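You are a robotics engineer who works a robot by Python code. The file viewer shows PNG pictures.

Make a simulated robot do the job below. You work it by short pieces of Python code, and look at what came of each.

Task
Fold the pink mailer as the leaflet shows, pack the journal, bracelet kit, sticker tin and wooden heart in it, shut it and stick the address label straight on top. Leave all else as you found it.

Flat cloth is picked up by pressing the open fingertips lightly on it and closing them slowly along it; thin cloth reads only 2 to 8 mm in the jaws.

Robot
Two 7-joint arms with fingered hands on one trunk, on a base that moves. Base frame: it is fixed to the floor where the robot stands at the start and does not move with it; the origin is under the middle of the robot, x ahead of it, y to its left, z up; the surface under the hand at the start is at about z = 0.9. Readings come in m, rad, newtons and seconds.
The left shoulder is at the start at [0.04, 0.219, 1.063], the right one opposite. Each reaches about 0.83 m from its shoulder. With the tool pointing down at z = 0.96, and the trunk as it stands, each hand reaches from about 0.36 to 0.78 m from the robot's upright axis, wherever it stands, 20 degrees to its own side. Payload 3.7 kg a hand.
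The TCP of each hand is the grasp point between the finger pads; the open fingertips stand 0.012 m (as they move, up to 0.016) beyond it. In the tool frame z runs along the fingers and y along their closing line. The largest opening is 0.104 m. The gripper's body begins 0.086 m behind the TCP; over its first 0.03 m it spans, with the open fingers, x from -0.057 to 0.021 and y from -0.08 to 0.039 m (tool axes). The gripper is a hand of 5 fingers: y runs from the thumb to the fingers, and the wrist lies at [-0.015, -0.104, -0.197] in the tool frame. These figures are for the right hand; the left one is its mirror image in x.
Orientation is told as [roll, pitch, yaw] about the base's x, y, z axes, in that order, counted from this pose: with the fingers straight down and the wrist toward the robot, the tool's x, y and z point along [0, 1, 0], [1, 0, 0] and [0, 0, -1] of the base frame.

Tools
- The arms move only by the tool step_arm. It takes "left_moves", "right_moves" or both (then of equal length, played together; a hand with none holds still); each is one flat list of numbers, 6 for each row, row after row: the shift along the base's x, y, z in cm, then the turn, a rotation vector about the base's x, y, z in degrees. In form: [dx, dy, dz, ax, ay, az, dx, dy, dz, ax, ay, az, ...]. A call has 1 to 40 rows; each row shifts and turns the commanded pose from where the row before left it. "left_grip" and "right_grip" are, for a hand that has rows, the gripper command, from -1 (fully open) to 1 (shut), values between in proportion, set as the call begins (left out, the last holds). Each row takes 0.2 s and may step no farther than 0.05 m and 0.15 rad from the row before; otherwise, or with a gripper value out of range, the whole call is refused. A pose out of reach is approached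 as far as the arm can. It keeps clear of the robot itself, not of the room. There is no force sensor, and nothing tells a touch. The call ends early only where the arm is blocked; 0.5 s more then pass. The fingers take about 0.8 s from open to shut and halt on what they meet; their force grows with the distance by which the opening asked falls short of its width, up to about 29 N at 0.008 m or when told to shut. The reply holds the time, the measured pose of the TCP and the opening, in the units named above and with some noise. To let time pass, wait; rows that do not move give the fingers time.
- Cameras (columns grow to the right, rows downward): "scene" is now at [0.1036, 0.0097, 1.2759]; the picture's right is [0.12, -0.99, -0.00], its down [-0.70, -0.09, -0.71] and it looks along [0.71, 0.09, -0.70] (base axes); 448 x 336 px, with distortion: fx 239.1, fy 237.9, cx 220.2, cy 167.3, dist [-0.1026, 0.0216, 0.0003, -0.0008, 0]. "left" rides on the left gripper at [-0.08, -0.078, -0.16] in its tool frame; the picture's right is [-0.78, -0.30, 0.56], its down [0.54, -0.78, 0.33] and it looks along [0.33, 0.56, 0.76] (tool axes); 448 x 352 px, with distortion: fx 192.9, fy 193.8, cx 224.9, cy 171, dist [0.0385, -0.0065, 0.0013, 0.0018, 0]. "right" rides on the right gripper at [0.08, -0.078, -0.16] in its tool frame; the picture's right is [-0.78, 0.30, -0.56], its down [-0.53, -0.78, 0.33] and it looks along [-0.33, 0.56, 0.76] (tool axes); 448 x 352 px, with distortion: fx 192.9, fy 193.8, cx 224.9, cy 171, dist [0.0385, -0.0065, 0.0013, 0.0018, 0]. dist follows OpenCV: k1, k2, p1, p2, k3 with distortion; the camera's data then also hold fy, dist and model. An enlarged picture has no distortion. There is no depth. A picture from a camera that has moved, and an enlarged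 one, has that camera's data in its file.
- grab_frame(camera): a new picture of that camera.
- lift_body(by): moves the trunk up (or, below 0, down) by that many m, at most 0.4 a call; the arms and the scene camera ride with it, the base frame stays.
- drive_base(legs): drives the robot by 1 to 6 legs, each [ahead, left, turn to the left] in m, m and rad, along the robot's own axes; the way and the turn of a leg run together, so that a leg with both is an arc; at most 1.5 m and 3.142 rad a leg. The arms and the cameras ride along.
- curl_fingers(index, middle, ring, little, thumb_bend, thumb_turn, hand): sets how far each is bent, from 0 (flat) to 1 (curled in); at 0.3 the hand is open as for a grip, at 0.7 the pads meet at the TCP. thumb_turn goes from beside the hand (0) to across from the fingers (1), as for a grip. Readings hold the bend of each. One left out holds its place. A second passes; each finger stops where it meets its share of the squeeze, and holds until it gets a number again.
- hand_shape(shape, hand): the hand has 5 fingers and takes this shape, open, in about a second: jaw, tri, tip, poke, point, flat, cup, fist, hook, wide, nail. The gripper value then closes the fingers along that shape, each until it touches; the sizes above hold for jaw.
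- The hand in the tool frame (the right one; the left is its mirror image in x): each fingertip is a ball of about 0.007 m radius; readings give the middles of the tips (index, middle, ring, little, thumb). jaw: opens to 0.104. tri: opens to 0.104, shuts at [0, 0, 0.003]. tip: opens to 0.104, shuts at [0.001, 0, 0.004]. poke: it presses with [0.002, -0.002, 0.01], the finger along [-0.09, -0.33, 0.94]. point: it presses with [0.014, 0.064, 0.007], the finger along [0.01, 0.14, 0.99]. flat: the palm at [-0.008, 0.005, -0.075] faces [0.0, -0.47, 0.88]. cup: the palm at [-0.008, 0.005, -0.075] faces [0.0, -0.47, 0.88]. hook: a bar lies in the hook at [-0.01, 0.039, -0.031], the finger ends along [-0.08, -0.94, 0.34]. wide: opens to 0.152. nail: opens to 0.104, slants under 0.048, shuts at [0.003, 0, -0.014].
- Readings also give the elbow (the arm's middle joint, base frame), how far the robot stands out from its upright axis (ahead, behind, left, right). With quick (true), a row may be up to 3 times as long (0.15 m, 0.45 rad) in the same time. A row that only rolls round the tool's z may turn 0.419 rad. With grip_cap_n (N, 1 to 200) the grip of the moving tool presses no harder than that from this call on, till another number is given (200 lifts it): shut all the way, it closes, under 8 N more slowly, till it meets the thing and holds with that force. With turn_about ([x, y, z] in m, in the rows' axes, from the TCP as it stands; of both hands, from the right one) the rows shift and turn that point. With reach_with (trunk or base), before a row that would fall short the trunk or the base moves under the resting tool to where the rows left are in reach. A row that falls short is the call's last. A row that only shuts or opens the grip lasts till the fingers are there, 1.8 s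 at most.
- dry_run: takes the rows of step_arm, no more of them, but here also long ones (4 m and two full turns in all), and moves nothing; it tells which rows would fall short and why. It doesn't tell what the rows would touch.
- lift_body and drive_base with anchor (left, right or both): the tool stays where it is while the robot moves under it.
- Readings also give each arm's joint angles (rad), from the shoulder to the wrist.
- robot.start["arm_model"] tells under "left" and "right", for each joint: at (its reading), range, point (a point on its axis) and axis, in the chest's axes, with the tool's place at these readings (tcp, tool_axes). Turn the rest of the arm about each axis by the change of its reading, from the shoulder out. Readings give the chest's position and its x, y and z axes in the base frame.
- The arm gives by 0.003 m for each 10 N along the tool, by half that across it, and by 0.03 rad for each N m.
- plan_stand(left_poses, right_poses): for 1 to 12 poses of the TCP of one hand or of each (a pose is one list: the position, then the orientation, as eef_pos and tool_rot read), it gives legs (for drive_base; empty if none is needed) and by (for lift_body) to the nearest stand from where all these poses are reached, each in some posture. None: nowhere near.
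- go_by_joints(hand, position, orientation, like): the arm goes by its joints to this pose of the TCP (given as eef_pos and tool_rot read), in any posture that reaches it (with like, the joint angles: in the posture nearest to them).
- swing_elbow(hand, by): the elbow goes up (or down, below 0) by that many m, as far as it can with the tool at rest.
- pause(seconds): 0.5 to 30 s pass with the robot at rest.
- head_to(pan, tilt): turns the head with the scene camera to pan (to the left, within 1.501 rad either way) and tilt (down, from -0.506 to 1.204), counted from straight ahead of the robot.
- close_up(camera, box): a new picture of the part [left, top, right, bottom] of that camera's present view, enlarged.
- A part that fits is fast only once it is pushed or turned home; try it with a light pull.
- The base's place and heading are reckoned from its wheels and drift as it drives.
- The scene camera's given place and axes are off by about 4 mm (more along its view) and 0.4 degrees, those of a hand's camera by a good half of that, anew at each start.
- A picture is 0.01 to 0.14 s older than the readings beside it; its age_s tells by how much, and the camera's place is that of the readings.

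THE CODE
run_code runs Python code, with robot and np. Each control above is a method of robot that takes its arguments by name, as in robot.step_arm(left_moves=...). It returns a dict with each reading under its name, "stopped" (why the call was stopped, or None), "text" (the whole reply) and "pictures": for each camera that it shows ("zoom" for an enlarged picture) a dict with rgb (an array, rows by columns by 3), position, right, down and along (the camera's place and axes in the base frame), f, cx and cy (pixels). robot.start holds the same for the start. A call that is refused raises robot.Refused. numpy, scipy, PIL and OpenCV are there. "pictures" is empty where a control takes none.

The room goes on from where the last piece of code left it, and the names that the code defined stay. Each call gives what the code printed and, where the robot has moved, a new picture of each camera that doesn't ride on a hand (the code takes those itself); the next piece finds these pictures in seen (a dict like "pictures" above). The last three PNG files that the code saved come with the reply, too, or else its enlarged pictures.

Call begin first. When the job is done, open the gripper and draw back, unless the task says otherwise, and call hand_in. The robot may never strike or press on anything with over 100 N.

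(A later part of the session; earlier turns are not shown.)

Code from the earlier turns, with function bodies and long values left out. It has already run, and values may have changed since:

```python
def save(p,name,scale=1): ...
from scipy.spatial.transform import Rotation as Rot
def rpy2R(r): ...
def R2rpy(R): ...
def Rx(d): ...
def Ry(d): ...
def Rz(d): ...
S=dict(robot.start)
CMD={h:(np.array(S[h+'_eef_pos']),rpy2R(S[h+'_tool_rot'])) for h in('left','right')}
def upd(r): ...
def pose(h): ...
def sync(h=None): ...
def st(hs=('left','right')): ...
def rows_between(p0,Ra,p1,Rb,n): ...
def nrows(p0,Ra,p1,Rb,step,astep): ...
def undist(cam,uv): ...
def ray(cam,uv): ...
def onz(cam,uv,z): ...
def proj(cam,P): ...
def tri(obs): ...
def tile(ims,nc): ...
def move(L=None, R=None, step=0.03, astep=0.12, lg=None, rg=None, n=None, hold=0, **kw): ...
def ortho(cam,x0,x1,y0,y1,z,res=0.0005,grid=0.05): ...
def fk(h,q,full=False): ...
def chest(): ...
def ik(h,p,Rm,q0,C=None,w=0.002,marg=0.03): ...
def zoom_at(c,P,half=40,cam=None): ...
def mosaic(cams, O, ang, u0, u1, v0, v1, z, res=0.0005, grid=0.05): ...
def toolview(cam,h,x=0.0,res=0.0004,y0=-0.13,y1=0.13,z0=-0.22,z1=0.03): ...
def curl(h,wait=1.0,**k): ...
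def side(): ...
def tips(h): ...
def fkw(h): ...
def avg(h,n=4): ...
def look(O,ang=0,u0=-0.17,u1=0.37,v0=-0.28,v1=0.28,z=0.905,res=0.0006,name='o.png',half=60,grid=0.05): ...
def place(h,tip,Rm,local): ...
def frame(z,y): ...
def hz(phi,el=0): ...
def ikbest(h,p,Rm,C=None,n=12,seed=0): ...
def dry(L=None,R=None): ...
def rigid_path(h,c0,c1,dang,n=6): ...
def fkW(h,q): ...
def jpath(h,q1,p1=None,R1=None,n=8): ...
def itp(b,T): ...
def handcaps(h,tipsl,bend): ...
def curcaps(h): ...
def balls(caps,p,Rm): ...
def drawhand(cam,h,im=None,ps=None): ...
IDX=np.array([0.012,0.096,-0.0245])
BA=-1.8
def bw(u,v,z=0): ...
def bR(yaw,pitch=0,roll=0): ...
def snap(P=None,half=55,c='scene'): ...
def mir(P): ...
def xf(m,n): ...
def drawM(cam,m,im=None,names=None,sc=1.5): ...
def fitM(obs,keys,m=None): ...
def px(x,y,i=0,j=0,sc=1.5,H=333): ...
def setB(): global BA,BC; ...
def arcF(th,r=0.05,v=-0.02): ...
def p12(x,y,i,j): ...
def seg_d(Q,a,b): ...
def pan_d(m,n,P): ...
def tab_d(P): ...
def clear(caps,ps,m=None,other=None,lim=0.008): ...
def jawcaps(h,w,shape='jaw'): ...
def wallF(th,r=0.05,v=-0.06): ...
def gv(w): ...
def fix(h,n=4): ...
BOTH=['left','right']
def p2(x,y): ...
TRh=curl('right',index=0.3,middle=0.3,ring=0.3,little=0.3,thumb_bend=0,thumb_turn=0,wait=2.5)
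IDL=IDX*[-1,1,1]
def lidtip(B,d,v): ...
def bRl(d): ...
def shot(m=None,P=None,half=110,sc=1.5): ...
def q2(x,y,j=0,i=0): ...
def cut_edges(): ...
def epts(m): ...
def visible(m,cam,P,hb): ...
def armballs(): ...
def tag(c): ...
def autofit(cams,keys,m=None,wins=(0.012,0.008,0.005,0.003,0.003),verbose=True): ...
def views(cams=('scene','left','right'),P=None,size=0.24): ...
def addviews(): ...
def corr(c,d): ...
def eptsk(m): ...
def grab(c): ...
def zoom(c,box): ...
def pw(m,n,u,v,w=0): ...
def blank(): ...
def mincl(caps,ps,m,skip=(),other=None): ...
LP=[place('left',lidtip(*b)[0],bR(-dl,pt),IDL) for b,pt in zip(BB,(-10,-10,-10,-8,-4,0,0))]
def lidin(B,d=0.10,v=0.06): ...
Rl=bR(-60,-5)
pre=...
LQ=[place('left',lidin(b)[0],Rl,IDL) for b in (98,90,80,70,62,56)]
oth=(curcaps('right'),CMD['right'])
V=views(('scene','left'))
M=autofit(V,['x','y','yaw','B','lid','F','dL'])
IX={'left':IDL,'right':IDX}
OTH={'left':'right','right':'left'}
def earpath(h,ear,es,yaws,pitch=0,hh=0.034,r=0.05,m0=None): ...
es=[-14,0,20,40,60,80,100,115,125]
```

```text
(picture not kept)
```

```python
def pathclear(h,path,m=None,skip=(),n=4):
    cur=CMD[h]; worst=(30,None)
    for k,(p,Rm) in enumerate(path):
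        p=cur[0] if p is None else np.array(p,float); Rm=cur[1] if Rm is None else Rm
        rv=Rot.from_matrix(Rm@cur[1].T).as_rotvec(); nn=max(n,int(np.linalg.norm(p-cur[0])/0.02))
        for s in np.linspace(0,1,nn+1)[1:]:
            c=mincl(curcaps(h),(cur[0]+s*(p-cur[0]),Rot.from_rotvec(rv*s).as_matrix()@cur[1]),m or M,skip,(curcaps(OTH[h]),CMD[OTH[h]]))
            if c[0]<worst[0]: worst=c+(k,)
        cur=(p,Rm)
    return worst
def go(h,path,minc=3,skip=(),m=None,**kw):
    path=path if isinstance(path,list) else [path]
    w=pathclear(h,path,m,skip)
    if w[0]<minc: raise RuntimeError('clearance %s'%(w,))
    k='L' if h=='left' else 'R'
    import io,contextlib
    buf=io.StringIO()
    with contextlib.redirect_stdout(buf): ok=dry(**{k:path})
    if not ok: raise RuntimeError(buf.getvalue())
    return move(**{k:path},**kw)
def push(h,path,**kw): return go(h,path,minc=-99,**kw)
pB,cl=earpath('left','eBL',es,[95,95,90,85,80,75,70,65,60])
pre=[place('left',bw(0.03,0.25,0.06),bR(-90,0),IDL),place('left',bw(0.10,0.22,0.04),bR(-95,0),IDL),pB[0]]
go('left',pre); push('left',pB[1:5],step=0.008)
V=views(('scene','left'),bw(0.03,0.09,0.04),0.15); m=autofit(V,['x','y','yaw','B','lid','eBL'],dict(M,eBL=60,B=84)); i1=drawM(V[0],m)
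push('left',pB[5:],step=0.008); upd(robot.pause(seconds=2))
V=views(('scene','left'),bw(0.03,0.09,0.04),0.15); m=autofit(V,['x','y','yaw','B','lid','eBL'],dict(m,eBL=125)); i2=drawM(V[0],m)
push('left',pB[7:3:-1],step=0.008)
V=views(('scene','left'),bw(0.03,0.09,0.04),0.15); M=autofit(V,['x','y','yaw','B','lid','eBL'],dict(m,eBL=92),wins=(0.02,0.012,0.008,0.005,0.003,0.003))
save(tile([i1,i2]+[drawM(z,M) for z in V],2),'t.png')
```

```text
{'x': 0.3965, 'y': 0.4103, 'yaw': -3.7, 'B': 93.2, 'lid': -0.4, 'eBL': 47.3} n 342 med 0.63
{'x': 0.3952, 'y': 0.4088, 'yaw': -2.6, 'B': 74.9, 'lid': 5.5, 'eBL': 113.9} n 236 med 0.47
{'x': 0.3966, 'y': 0.4096, 'yaw': -2.8, 'B': 79.4, 'lid': -1.4, 'eBL': 92.0} n 320 med 0.73
at 580 s; pictures: scene, t.png
```

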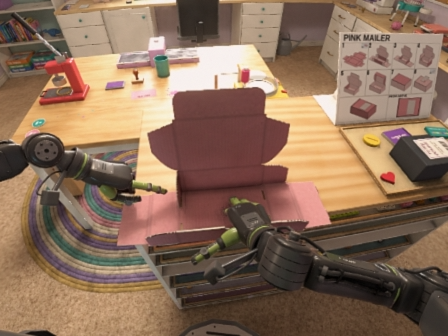

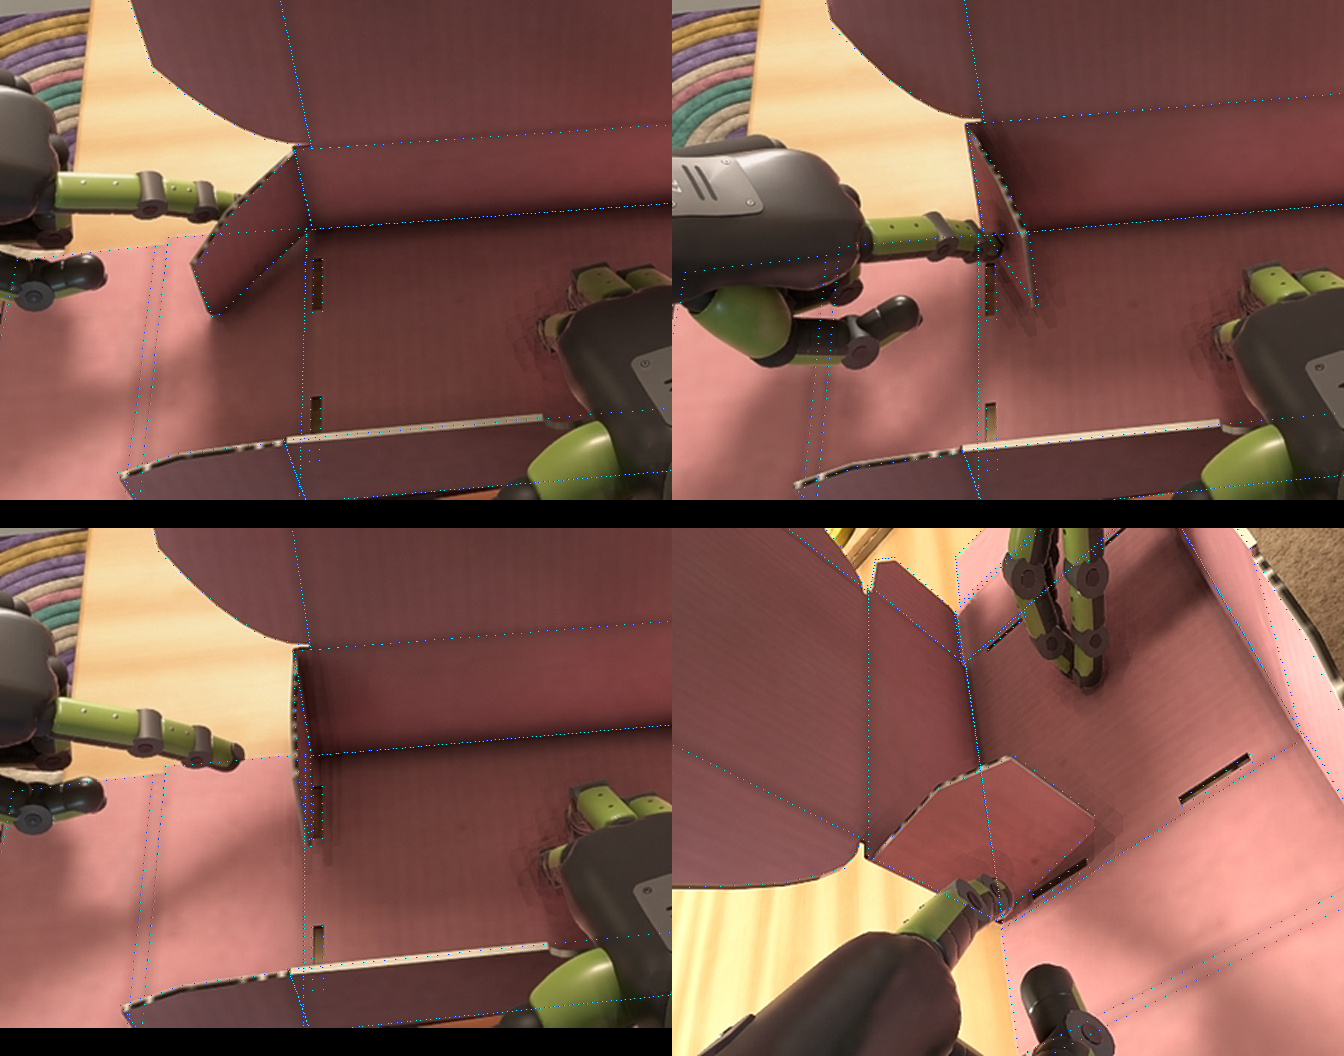

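```python
setB()
def ear_do(h,ear,yaws,pre,es=es,m0=None):
    sg=1 if h=='left' else -1; P=bw(0.03 if ear[1]=='B' else -0.03,sg*0.09,0.04)
    pth,cl=earpath(h,ear,es,yaws,m0=m0); print(cl)
    if min(c[0] for c in cl)<3: raise RuntimeError('ear clearance')
    go(h,pre+[pth[0]]); push(h,pth[1:],step=0.008); upd(robot.pause(seconds=2))
    V=views(('scene',h),P,0.15); m=autofit(V,['x','y','yaw',ear[1],ear],dict(M,**{ear:118})); ims=[drawM(z,m) for z in V]
    push(h,pth[-2:3:-1],step=0.008)
    V=views(('scene',h),P,0.15); m=autofit(V,['x','y','yaw','B','lid','F',ear],dict(m,**{ear:92}),wins=(0.02,0.012,0.008,0.005,0.003,0.003))
    save(tile(ims+[drawM(z,m) for z in V],2),'t.png'); return m
pre=[place('left',bw(0.03,0.23,0.05),bR(-80,0),IDL),place('left',bw(-0.10,0.23,0.04),bR(-60,0),IDL)]
M=ear_do('left','eFL',[60,60,60,65,70,75,80,85,90],pre)
```

```text
[(30, None), (28, 'sL:t0'), (28, 'sL:t0'), (29, 'sL:t0'), (30, 'sL:t0'), (30, None), (25, 'eBL:t0'), (27, 'eBL:f0'), (30, 'eBL:f0')]
Traceback (most recent call last):
  File "code66", line 13, in <module>
    M=ear_do('left','eFL',[60,60,60,65,70,75,80,85,90],pre)
  File "code66", line 7, in ear_do
    go(h,pre+[pth[0]]); push(h,pth[1:],step=0.008); upd(robot.pause(seconds=2))
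    ~~^^^^^^^^^^^^^^^^
  File "code65", line 20, in go
    if not ok: raise RuntimeError(buf.getvalue())
               ^^^^^^^^^^^^^^^^^^^^^^^^^^^^^^^^^^
RuntimeError: left hand would fall short: row 3 (row 3: joint 4 at its end (1 is at the shoulder); short by 0.062 m and 0.0 rad; the last pose is in reach with the trunk moved by -0.3 m; with reach_with the robot looks for a place from which the rows are in reach)
at 580 s; pictures: scene
```

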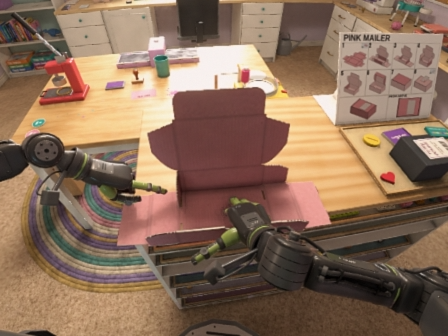

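```python
def drive_to(x,y,th=0,**k):
    bx,by,bh=S['robot x, y, heading']; d=Rz(-np.degrees(bh))@[x-bx,y-by,0]; dth=th-bh
    legs=[[float(d[0]),float(d[1]),0.0]]+([[0,0,float(dth)]] if abs(dth)>0.015 else [])
    r=upd(robot.drive_base(legs=legs,**k))
    if r['stopped']: print(r['stopped'])
    fix(BOTH,3); print(S['robot x, y, heading'])
go('left',[place('left',bw(0.03,0.25,0.07),bR(-80,0),IDL),place('left',bw(0.0,0.27,0.17),bR(-70,0),IDL)])
go('right',[(CMD['right'][0]+[0,0,0.012],None)],skip=('base','tab'))
go('right',[place('right',bw(0.0,-0.02,0.09),bR(25,-8),TRh[1]),place('right',bw(0.0,-0.09,0.13),bR(45,-5),TRh[1]),place('right',bw(-0.02,-0.2,0.17),bR(60,0),TRh[1])])
drive_to(-0.13,0.41,0); upd(robot.head_to(pan=0,tilt=0.85)); st()
V=views(); M=autofit(V,['x','y','yaw','B','F','lid','eBL'],wins=(0.02,0.012,0.008,0.005,0.003,0.003)); setB(); save(tile([drawM(z,M,sc=1) for z in V],3),'t.png')
```

```text
fix left [-213.1   13.5   -0.7]
fix right [-59.3  15.4  -1.4]
[-0.134, 0.4141, -0.005]
left [0.1796 0.788  1.0469] [  0.    0.  -58.1] w 0.0477 elb [-0.1476, 0.9429, 1.2221] q [1.538, 1.817, -1.447, 2.08, 2.08, -1.182, -0.82]
right [0.266  0.1822 1.0745] [-0.2 -0.1 71.7] w 0.1572 elb [0.0418, -0.0897, 1.1496] q [0.995, 1.119, -0.663, 2.002, 1.792, -1.429, -0.457]
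t 590.8 stopped None base [-0.134, 0.4141, -0.005] chest [-0.1333, 0.4115, 1.2175]
{'x': 0.3938, 'y': 0.4099, 'yaw': -3.0, 'B': 79.4, 'F': 85.6, 'lid': -0.8, 'eBL': 92.6} n 933 med 0.6
at 591 s; pictures: scene, t.png
```

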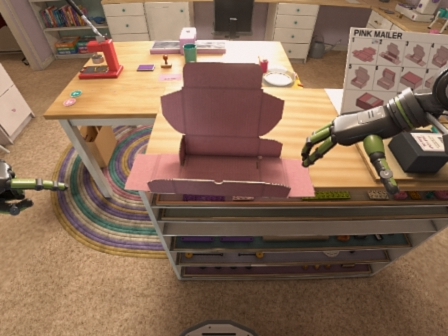

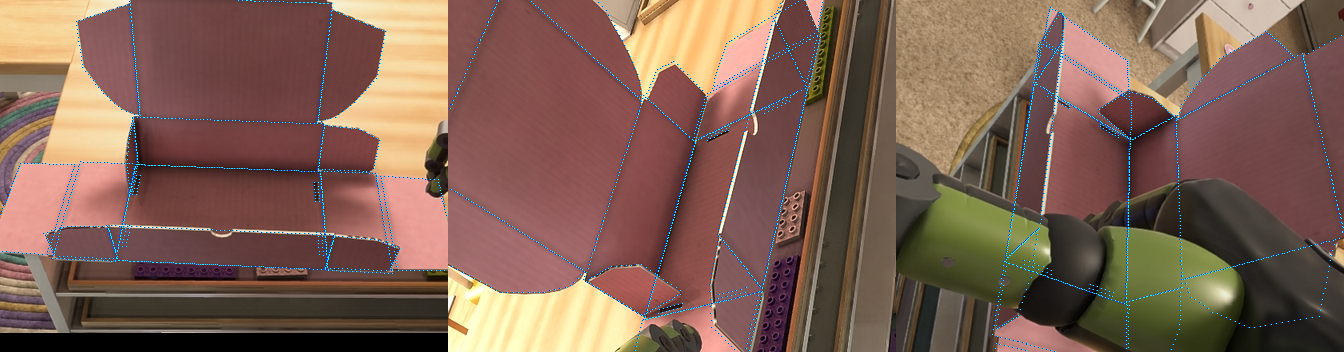

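```python
def shape(h,s,wait=1.0):
    upd(robot.hand_shape(shape=s,hand=h)); upd(robot.pause(seconds=wait))
def grip(h,w=None,g=None,hold=4,**k):
    g=gv(w) if g is None else g
    return move(**({'L':(None,None),'lg':g} if h=='left' else {'R':(None,None),'rg':g}),hold=hold,**k)
def hold(h,u=-0.005,v=0.035,yaw=72,w=0.06,press=0.006,pitch=0):
    sg=1 if h=='left' else -1; Rm=bR(-sg*yaw,pitch)
    if S[h+'_shape']!='jaw' or abs(S[h+'_bend'][0]-S[h+'_bend'][2])>0.1 or S[h+'_bend'][5]<0.8: shape(h,'jaw')
    grip(h,w,hold=5)
    go(h,[(bw(u-0.01,sg*(v+0.04),0.13),Rm),(bw(u,sg*v,0.09),Rm),(bw(u,sg*v,0.025),Rm)],skip=('base','tab'))
    push(h,(bw(u,sg*v,press),Rm),step=0.004)
def unhold(h,out=True):
    sg=1 if h=='left' else -1; p,Rm=CMD[h]
    push(h,[(p+[0,0,0.02],None)],step=0.01); go(h,[(p+[0,0,0.10],None)]+([(bw(-0.03,sg*0.24,0.17),bR(-sg*60))] if out else []),skip=('base','tab'))
def pointer(h):
    shape(h,'flat'); curl(h,index=0.0,middle=1,ring=1,little=1,thumb_bend=1,thumb_turn=0,wait=2.5); print(S[h+'_fingertips'])
hold('right')
pre=[place('left',bw(-0.13,0.25,0.06),bR(-60,0),IDL)]
M=ear_do('left','eFL',[60,60,60,65,70,75,80,85,90],pre)
```

```text
err right [0.5 2.2 6.6] 0.4
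[(30, None), (28, 'sL:t0'), (28, 'sL:t0'), (29, 'sL:t0'), (30, None), (30, None), (25, 'eBL:t0'), (28, 'eBL:t0'), (30, None)]
{'x': 0.3939, 'y': 0.4084, 'yaw': -2.4, 'F': 76.0, 'eFL': 124.8} n 315 med 0.58
{'x': 0.3931, 'y': 0.4088, 'yaw': -2.9, 'B': 78.1, 'lid': 3.1, 'F': 79.0, 'eFL': 91.5} n 314 med 0.52
at 612 s; pictures: scene, t.png
```

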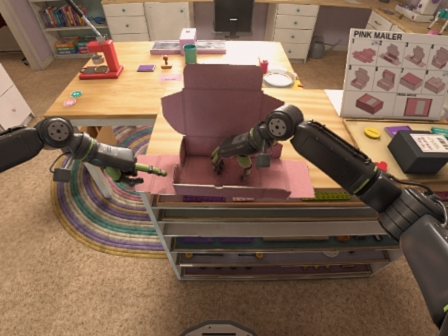

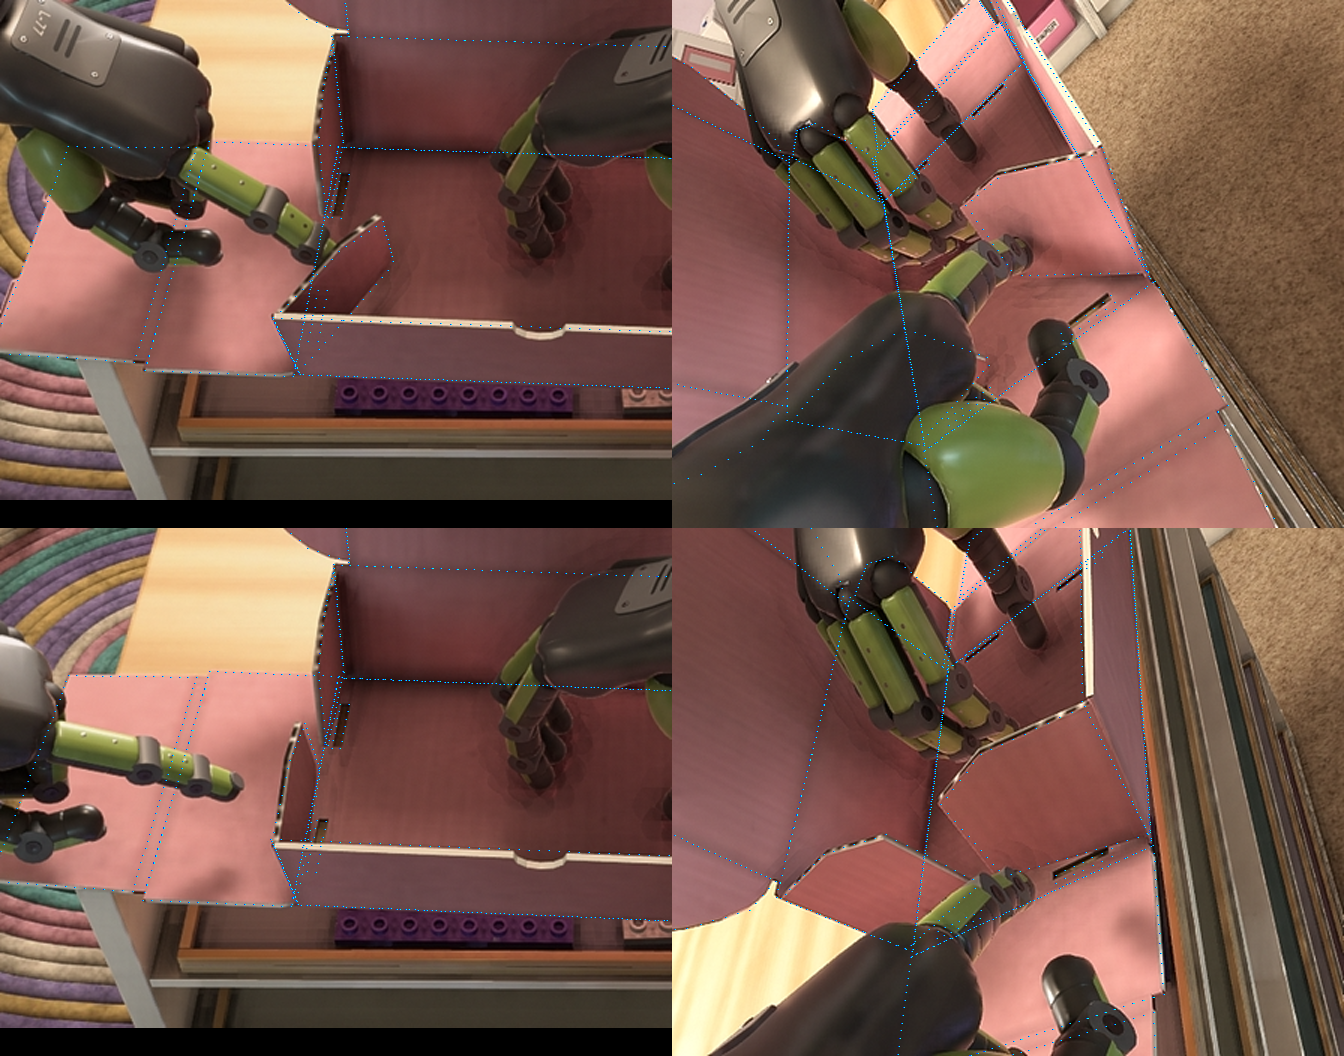

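```python
setB()
go('left',[place('left',bw(-0.03,0.22,0.06),bR(-80,0),IDL),(bw(-0.02,0.26,0.17),bR(-70))])
unhold('right'); fix(BOTH,3)
pointer('right'); hold('left')
pre=[place('right',bw(-0.13,-0.25,0.10),bR(60,0),IDX),place('right',bw(-0.12,-0.21,0.04),bR(60,0),IDX)]
M=ear_do('right','eFR',[60,60,60,65,70,75,80,85,90],pre)
```

```text
fix left [-0.5  1.3  0.2]
fix right [-0.8 -0.3 -0.7]
[[0.0118, 0.0965, -0.0241], [-0.0104, -0.02, -0.0382], [-0.0232, -0.0213, -0.0455], [-0.0398, -0.0221, -0.0486], [0.0348, 0.0381, -0.0434]]
  err left [ 0.9 -1.4  6.7] 0.3
[(30, None), (27, 'sR:t0'), (27, 'sR:t0'), (30, None), (30, None), (30, None), (30, None), (30, None), (30, None)]
{'x': 0.3932, 'y': 0.4108, 'yaw': -2.8, 'F': 79.2, 'eFR': 128.0} n 274 med 0.77
{'x': 0.3931, 'y': 0.4088, 'yaw': -2.4, 'B': 80.3, 'lid': -9.1, 'F': 76.3, 'eFR': 91.6} n 302 med 0.47
at 649 s; pictures: scene, t.png
```

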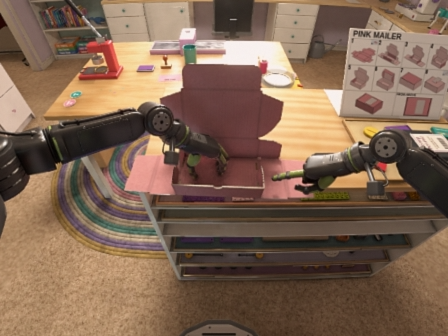

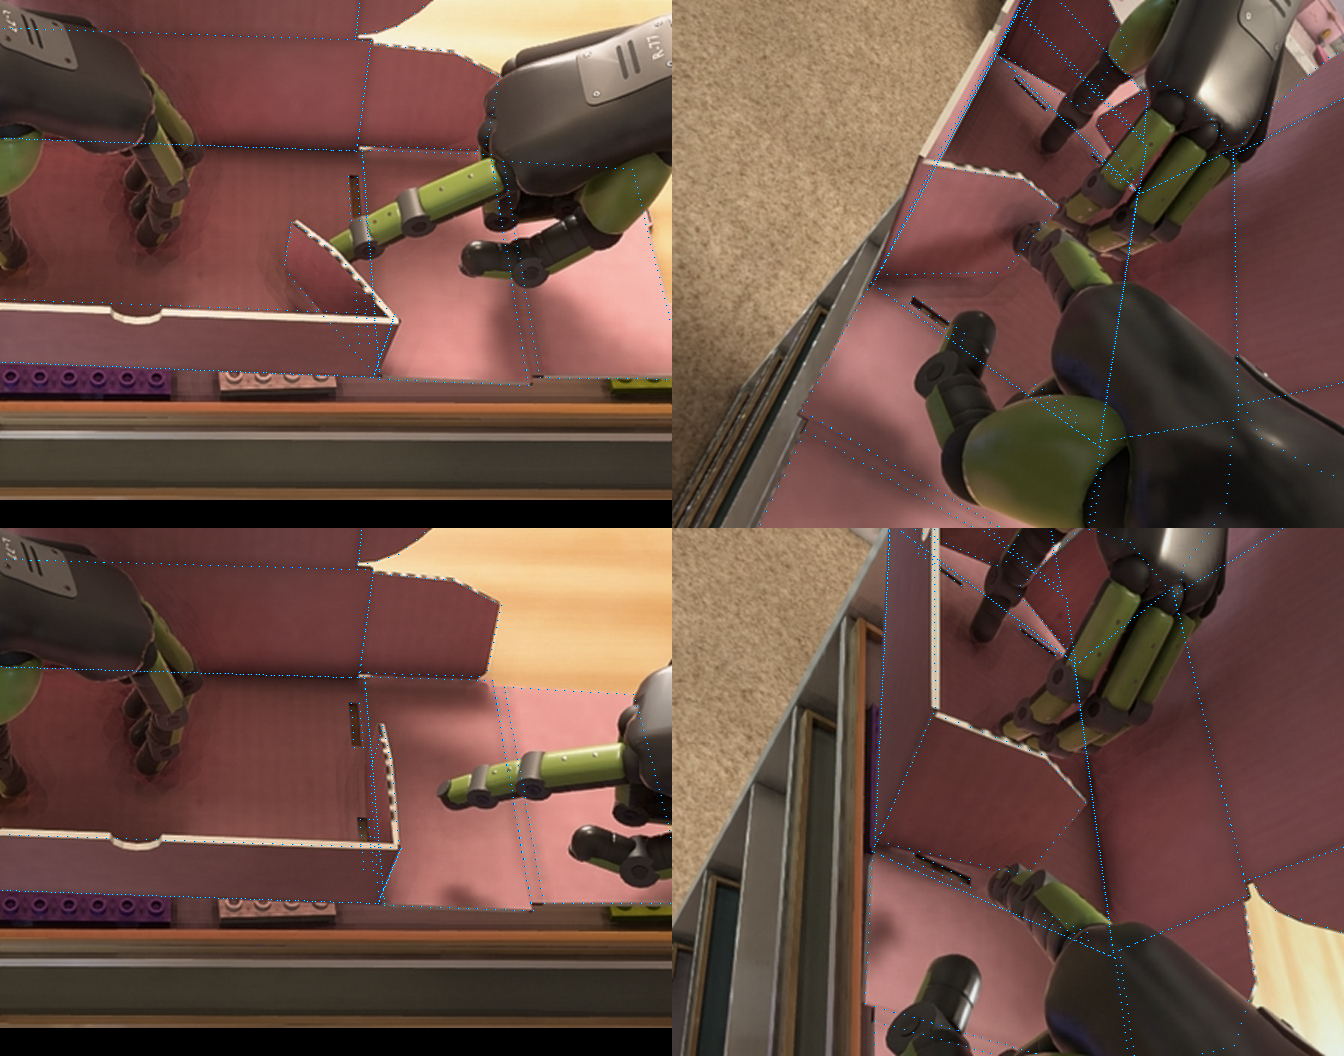

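```python
M['lid']=-1.5; setB()
pre=[place('right',bw(-0.01,-0.24,0.05),bR(75,0),IDX),place('right',bw(0.10,-0.22,0.04),bR(85,0),IDX)]
try: M=ear_do('right','eBR',[85,85,85,82,80,75,70,65,60],pre)
except RuntimeError as e: print(e); blank()
```

```text
[(25, 'tab:t0'), (27, 'tab:t0'), (28, 'sR:t0'), (30, None), (30, None), (30, None), (30, None), (30, None), (19, 'eFR:t4')]
right hand would fall short: row 2, 3 (row 2: the arm is stretched; short by 0.014 m and 0.017 rad; another posture of the arm reaches the last pose; with reach_with the robot looks for a place from which the rows are in reach)
at 649 s; pictures: scene, b.png
```

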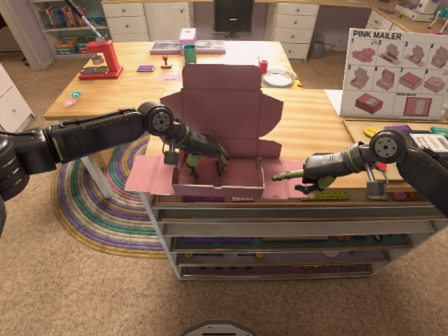

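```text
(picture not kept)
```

```python
def reseat(h,f):
    p,Rm=CMD[h]; push(h,(p+[0,0,0.02],None),step=0.01); f(); push(h,(p+[0,0,0.02],Rm),step=0.01); push(h,(p,Rm),step=0.004)
reseat('left',lambda: drive_to(-0.07,0.40,0,anchor='both'))
V=views(('scene','right')); M=autofit(V,['x','y','yaw','B','F','lid']); setB()
pre=[place('right',bw(-0.01,-0.24,0.05),bR(75,0),IDX),place('right',bw(0.10,-0.22,0.04),bR(90,0),IDX)]
try: M=ear_do('right','eBR',[90,90,88,85,80,75,70,65,60],pre,es=[-14,0,20,40,60,80,100,115,126])
except RuntimeError as e: print(e); blank()
```

```text
fix left [ 1.7 -0.1  0.5]
fix right [ 2.6  1.4 -1.1]
[-0.0693, 0.3973, -0.005]
  err left [-0.4 -1.   6. ] 0.3
{'x': 0.3954, 'y': 0.4089, 'yaw': -2.7, 'B': 80.3, 'F': 78.4, 'lid': -2.4} n 459 med 0.44
[(25, 'tab:t0'), (27, 'tab:t0'), (28, 'sR:t0'), (30, None), (30, None), (30, None), (30, None), (30, 'eFR:f0'), (18, 'eFR:t4')]
  err right [-0.9 -2.6  3. ] 0.3
{'x': 0.3929, 'y': 0.4083, 'yaw': -3.3, 'B': 79.6, 'eBR': 130.5} n 224 med 0.48
{'x': 0.3954, 'y': 0.4102, 'yaw': -3.3, 'B': 82.9, 'lid': -2.7, 'F': 76.4, 'eBR': 90.4} n 274 med 0.55
at 669 s; pictures: scene, t.png
```

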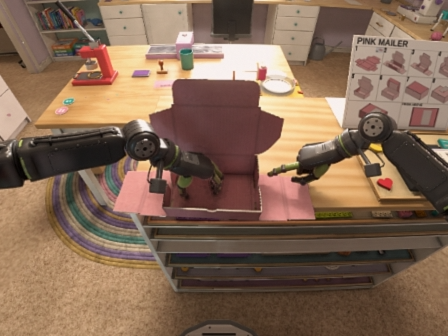

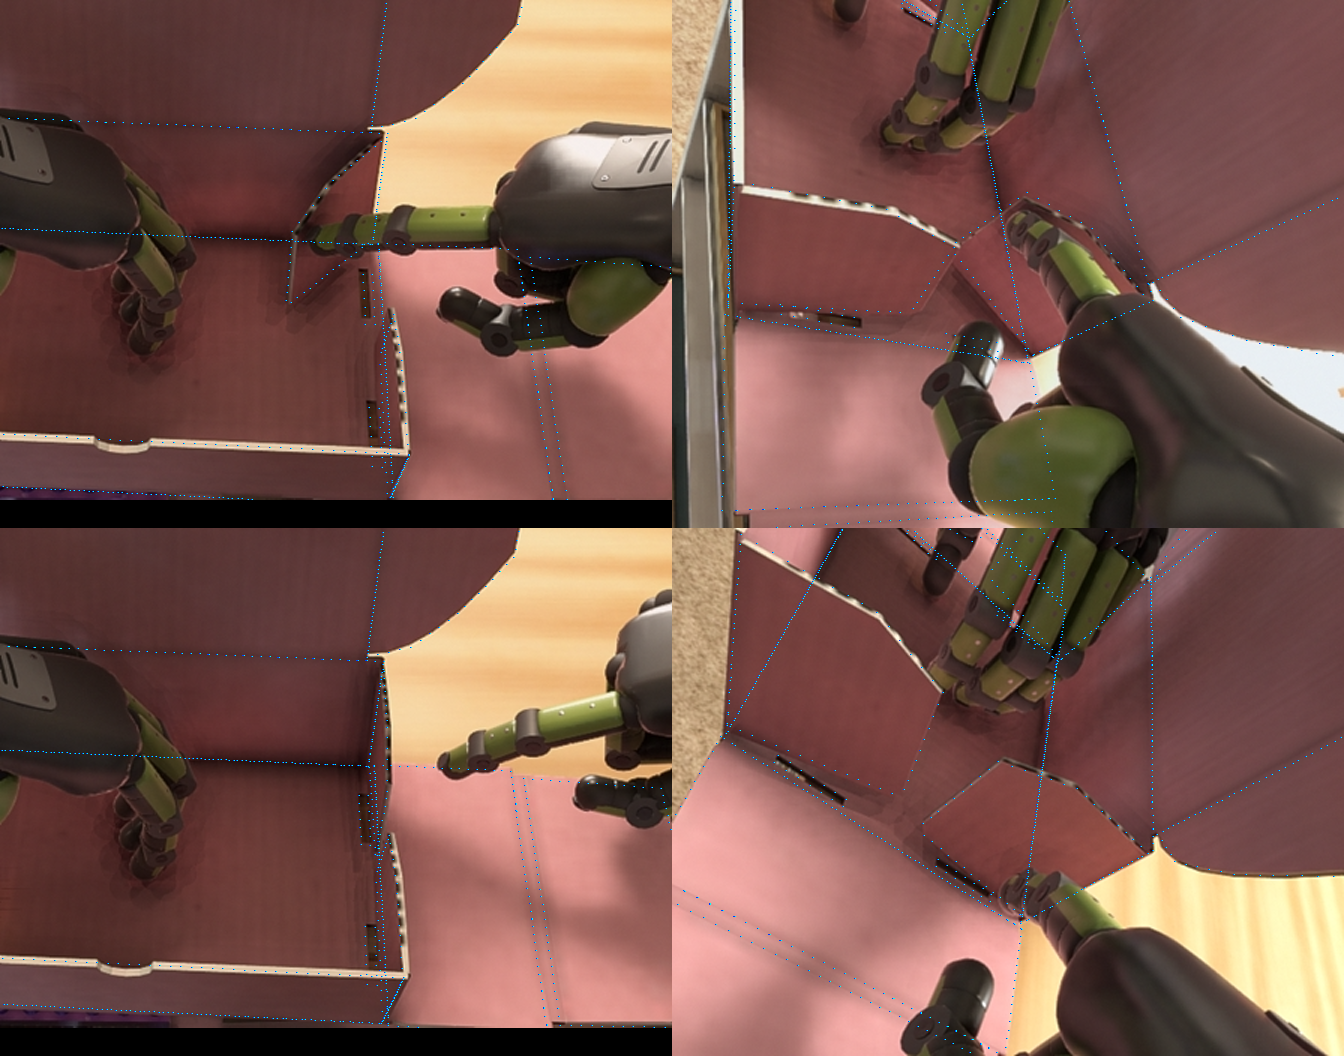

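```python
setB()
def Ftip(a,v=-0.06): m=dict(M,F=a); return pw(m,'F',-0.0725-0.05,v,-0.0095)
Rr=bR(50,-5)
pre=[place('right',bw(0.0,-0.21,0.06),bR(75,0),IDX),place('right',bw(-0.11,-0.19,0.05),Rr,IDX),place('right',Ftip(62),Rr,IDX)]
try:
    go('right',pre); push('right',[place('right',Ftip(a),Rr,IDX) for a in (78,88,95)],step=0.006); upd(robot.pause(seconds=2))
    V=views(('scene','right'),bw(0,-0.05,0.04),0.18); m=autofit(V,['x','y','yaw','F'],dict(M,F=93))
    push('right',[place('right',Ftip(a),Rr,IDX) for a in (85,75,62)],step=0.006)
    V=views(('scene','right'),bw(0,-0.05,0.04),0.18); M=autofit(V,['x','y','yaw','F','B','eFR','eBR'],dict(M,F=88)); setB()
    save(tile([drawM(z,M) for z in V],2),'t.png')
except RuntimeError as e: print(e); blank()
def sidepath(h,spec):
    sg=1 if h=='left' else -1; s='L' if sg>0 else 'R'; out=[];cl=[]
    for a,b,u,d,yw,pt in spec:
        m=dict(M); m['s'+s]=a; m['r'+s]=m['i'+s]=b/2
        t=pw(m,'i'+s,u,sg*(0.190+d),-0.0095); ps=place(h,t,bR(-sg*yw,pt),IX[h]); out.append(ps)
        cl.append(((a,b),mincl(curcaps(h),ps,m,('i'+s+':t0','i'+s+':f0'),(curcaps(OTH[h]),CMD[OTH[h]]))))
    return out,cl
SP=[(-10,0,-0.05,0.035,50,-15),(0,0,-0.05,0.035,50,-15),(12,0,-0.05,0.035,55,-15),(25,0,-0.035,0.035,65,-15),(40,0,-0.015,0.035,80,-15),(55,0,-0.005,0.038,88,-15),(70,0,-0.005,0.04,90,-15),(82,0,-0.005,0.04,90,-12),(90,0,-0.005,0.04,90,-10),(90,25,-0.005,0.044,90,-8),(90,50,-0.005,0.046,90,-3),(90,75,-0.005,0.046,90,5),(90,95,-0.005,0.046,90,12),(90,110,-0.005,0.046,90,18)]
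pS,cl=sidepath('right',SP); print(cl); dry(R=pS)
```

```text
right hand would fall short: row 3 (row 3: joint 4 at its end (1 is at the shoulder); short by 0.067 m and 0.0 rad; the last pose is in reach with the trunk moved by -0.25 m; with reach_with the robot looks for a place from which the rows are in reach)

[((-10, 0), (13, 'tab:t0')), ((0, 0), (13, 'tab:t0')), ((12, 0), (19, 'tab:t0')), ((25, 0), (24, 'tab:f2')), ((40, 0), (28, 'rR:t0')), ((55, 0), (30, None)), ((70, 0), (30, None)), ((82, 0), (30, None)), ((90, 0), (30, None)), ((90, 25), (30, None)), ((90, 50), (30, None)), ((90, 75), (30, None)), ((90, 95), (20, 'rR:t4')), ((90, 110), (13, 'rR:t4'))]
every row is in reach
at 669 s; pictures: scene, b.png
```

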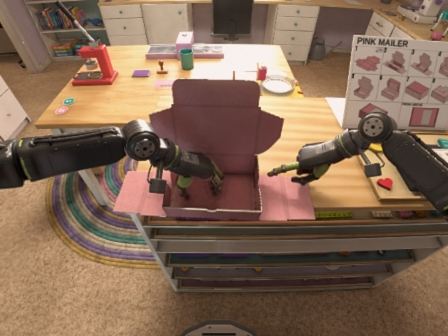

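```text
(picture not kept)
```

```python
Rr=bR(78,-5)
pre=[place('right',bw(0.0,-0.21,0.06),bR(78,0),IDX),place('right',bw(-0.10,-0.18,0.05),Rr,IDX),place('right',Ftip(64,-0.09),Rr,IDX)]
try:
    go('right',pre); push('right',[place('right',Ftip(a,-0.09),Rr,IDX) for a in (78,88,96)],step=0.006); upd(robot.pause(seconds=2))
    V=views(('scene','right'),bw(0,-0.05,0.04),0.18); m=autofit(V,['x','y','yaw','F'],dict(M,F=93))
    push('right',[place('right',Ftip(a,-0.09),Rr,IDX) for a in (85,75,66)],step=0.006)
    V=views(('scene','right'),bw(0,-0.05,0.04),0.18); M=autofit(V,['x','y','yaw','F','B','eFR','eBR'],dict(M,F=88)); setB()
    save(tile([drawM(z,M) for z in V],2),'t.png')
except RuntimeError as e: print(e); blank()
```

```text
{'x': 0.3938, 'y': 0.4091, 'yaw': -2.5, 'F': 93.9} n 249 med 0.59
{'x': 0.3949, 'y': 0.4089, 'yaw': -2.3, 'F': 90.0, 'B': 83.9, 'eFR': 93.8, 'eBR': 90.3} n 266 med 0.42
at 678 s; pictures: scene, t.png
```

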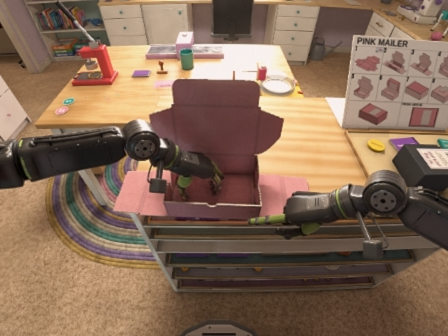

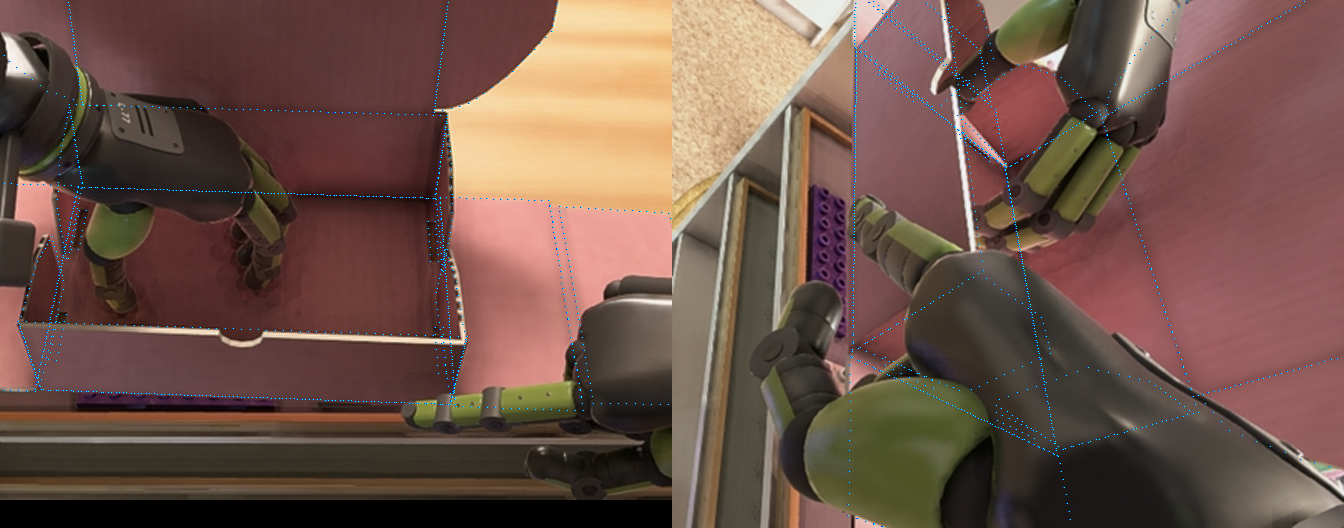

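```python
pS,cl=sidepath('right',SP)
pre=[place('right',bw(-0.125,-0.22,0.05),bR(70,-10),IDX),place('right',bw(-0.12,-0.28,0.02),bR(55,-15),IDX),place('right',bw(-0.115,-0.28,-0.03),bR(50,-15),IDX),pS[0]]
try:
    go('right',pre,minc=0); push('right',pS[1:6],step=0.008)
    V=views(('scene',),bw(0,-0.1,0.05),0.2); m=autofit(V,['x','y','yaw','sR','iR'],dict(M,sR=55)); ims=[drawM(V[0],m)]
    push('right',pS[6:9],step=0.008)
    V=views(('scene','right','left'),bw(0,-0.1,0.06),0.17); m=autofit(V,['x','y','yaw','sR','iR','F','B'],dict(m,sR=88)); ims+=[drawM(z,m) for z in V]
    save(tile(ims,2),'t.png')
except RuntimeError as e: print(e); blank()
```

```text
clearance (-4, 'iR:f0', 3)
at 678 s; pictures: b.png
```

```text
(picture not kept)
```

```python
SP[0]=(-15,0,-0.05,0.035,50,-18); pS,cl=sidepath('right',SP)
pre=[place('right',bw(-0.125,-0.22,0.05),bR(70,-10),IDX),place('right',bw(-0.12,-0.28,0.02),bR(55,-15),IDX),place('right',bw(-0.115,-0.28,-0.04),bR(50,-18),IDX),pS[0]]
try:
    go('right',pre,minc=0); push('right',pS[1:6],step=0.008)
    V=views(('scene',),bw(0,-0.1,0.05),0.2); m=autofit(V,['x','y','yaw','sR','iR'],dict(M,sR=55)); ims=[drawM(V[0],m)]
    push('right',pS[6:9],step=0.008)
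    V=views(('scene','right','left'),bw(0,-0.1,0.06),0.17); m=autofit(V,['x','y','yaw','sR','iR','F','B'],dict(m,sR=88)); ims+=[drawM(z,m) for z in V]
    save(tile(ims,2),'t.png')
except RuntimeError as e: print(e); blank()
```

```text
{'x': 0.3951, 'y': 0.4086, 'yaw': -2.4, 'sR': 50.7, 'iR': 9.9} n 228 med 0.34
{'x': 0.3958, 'y': 0.4092, 'yaw': -3.0, 'sR': 87.0, 'iR': 7.8, 'F': 89.7, 'B': 83.8} n 524 med 0.79
at 691 s; pictures: scene, t.png
```

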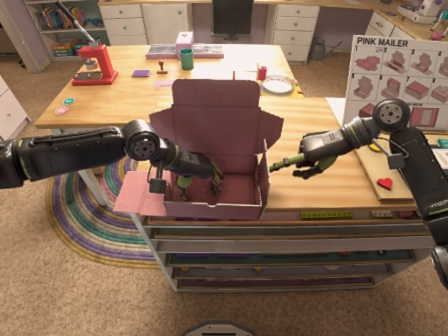

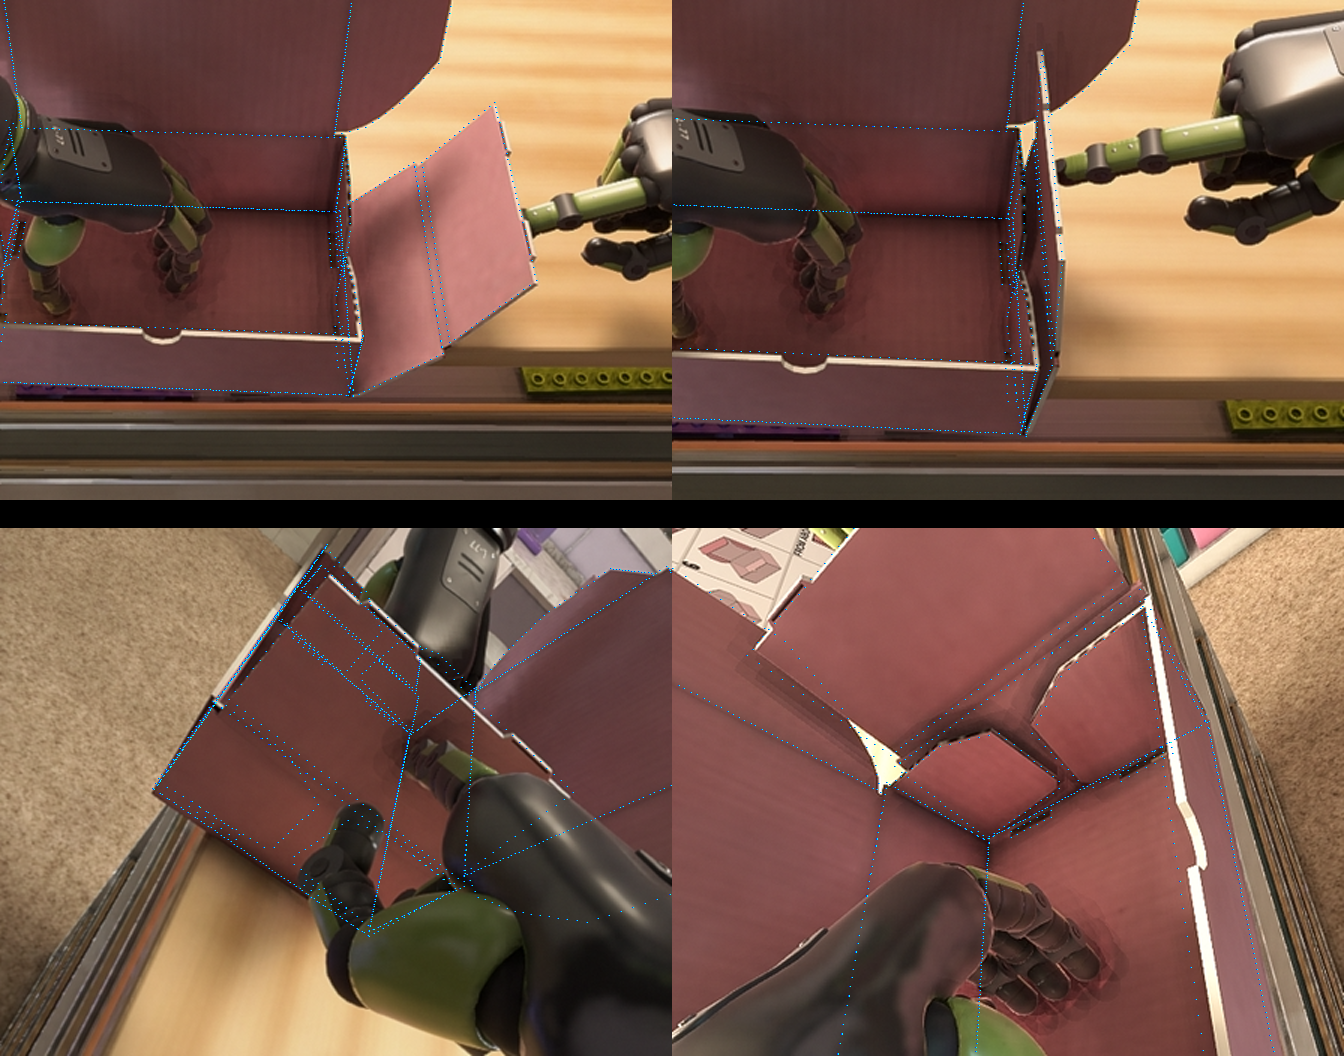

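```python
M.update({k:m[k] for k in('x','y','yaw','F','B')})
push('right',pS[9:12],step=0.008)
V=views(('scene','left'),bw(0,-0.09,0.06),0.15); m=autofit(V,['x','y','yaw','sR','rR','iR','F','B'],dict(M,sR=90,rR=35,iR=35)); ims=[drawM(z,m) for z in V]
push('right',pS[12:],step=0.008)
V=views(('scene','left'),bw(0,-0.09,0.06),0.15); m=autofit(V,['x','y','yaw','sR','rR','iR','F','B'],dict(m,sR=90,rR=m['rR']+17,iR=m['iR']+17)); ims+=[drawM(z,m) for z in V]
save(tile(ims,2),'t.png'); print(tips('right')[0],S['right_fingertips'][0])
```

```text
{'x': 0.3964, 'y': 0.4106, 'yaw': -3.0, 'sR': 88.8, 'rR': 77.0, 'iR': -14.0, 'F': 88.2, 'B': 85.1} n 311 med 0.61
{'x': 0.3882, 'y': 0.4059, 'yaw': -2.8, 'sR': 97.5, 'rR': 1.2, 'iR': 90.1, 'F': 95.2, 'B': 80.5} n 226 med 0.62
[0.3936 0.3583 0.9791] [0.0041, 0.1044, -0.0365]
at 695 s; pictures: scene, t.png
```

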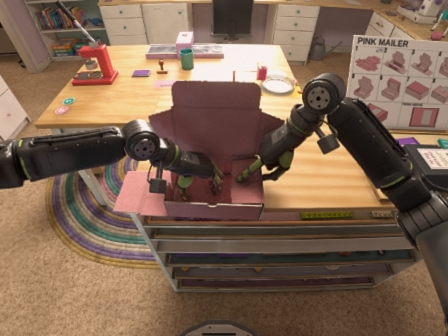

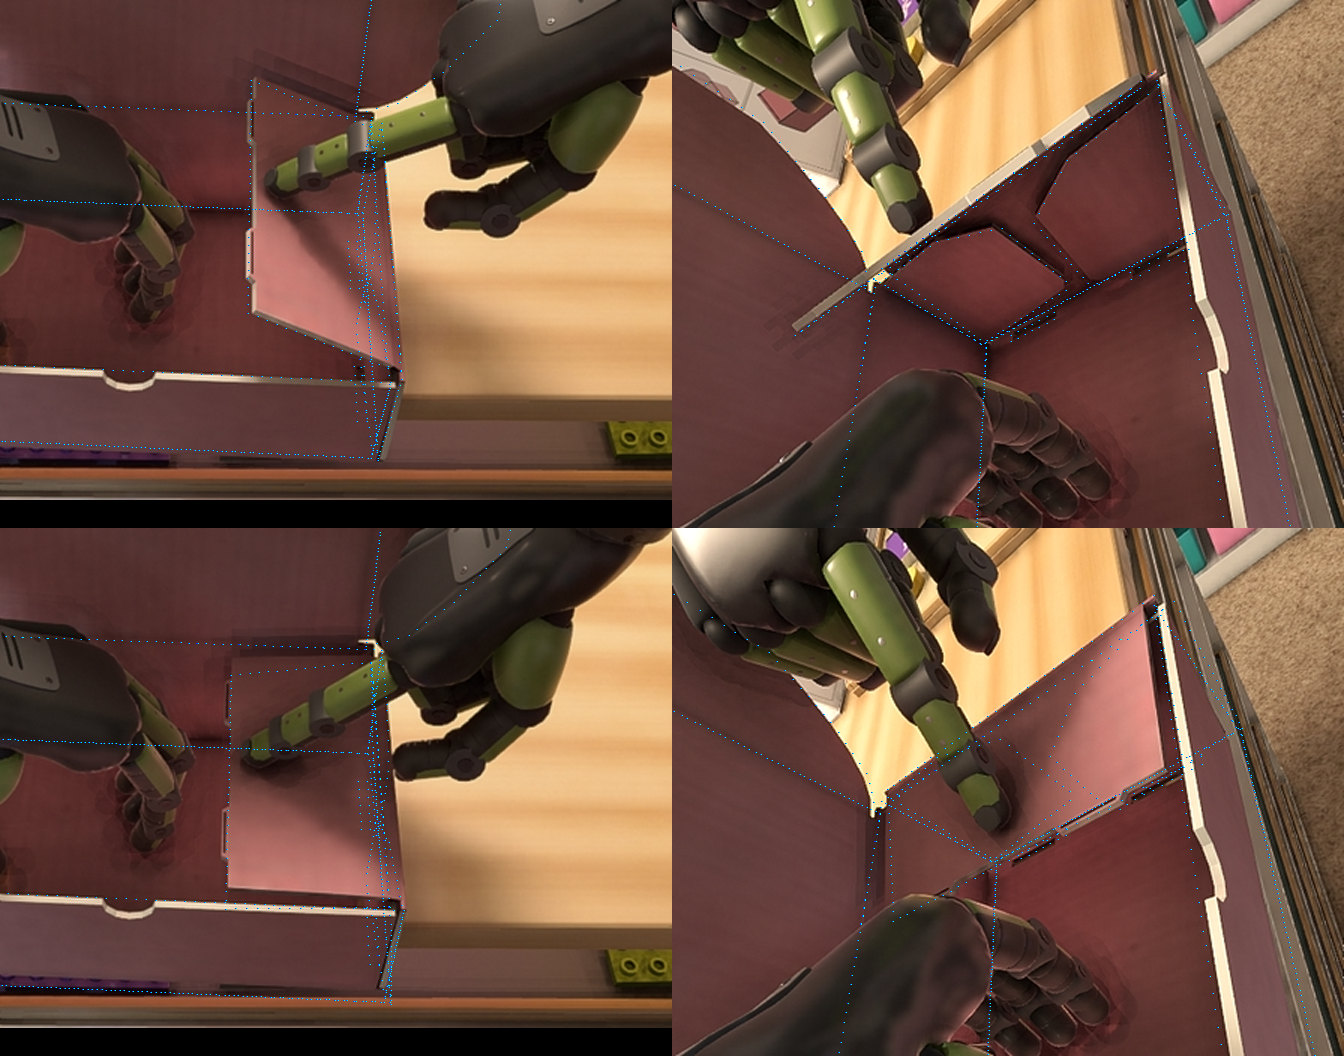

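```python
push('right',pS[12:7:-1],step=0.01); push('right',[(CMD['right'][0]+Rz(BA)@[0,-0.06,0.05],None)],step=0.01)
V=views(('scene','left','right'),bw(0,-0.11,0.06),0.15)
best=None
for s0,t0 in ((60,55),(70,60),(80,60),(60,70)):
    m=autofit(V,['sR','rR','iR'],dict(M,sR=s0,rR=t0/2,iR=t0/2),wins=(0.02,0.012,0.008,0.005,0.003))
save(tile([drawM(z,m) for z in V],2),'t.png')
```

```text
{'sR': 64.8, 'rR': 58.3, 'iR': -0.8} n 476 med 0.9
{'sR': 64.8, 'rR': 58.2, 'iR': -0.7} n 476 med 0.9
{'sR': 63.6, 'rR': 64.6, 'iR': -5.0} n 479 med 0.97
{'sR': 64.8, 'rR': 58.5, 'iR': -1.1} n 476 med 0.9
at 699 s; pictures: scene, t.png
```

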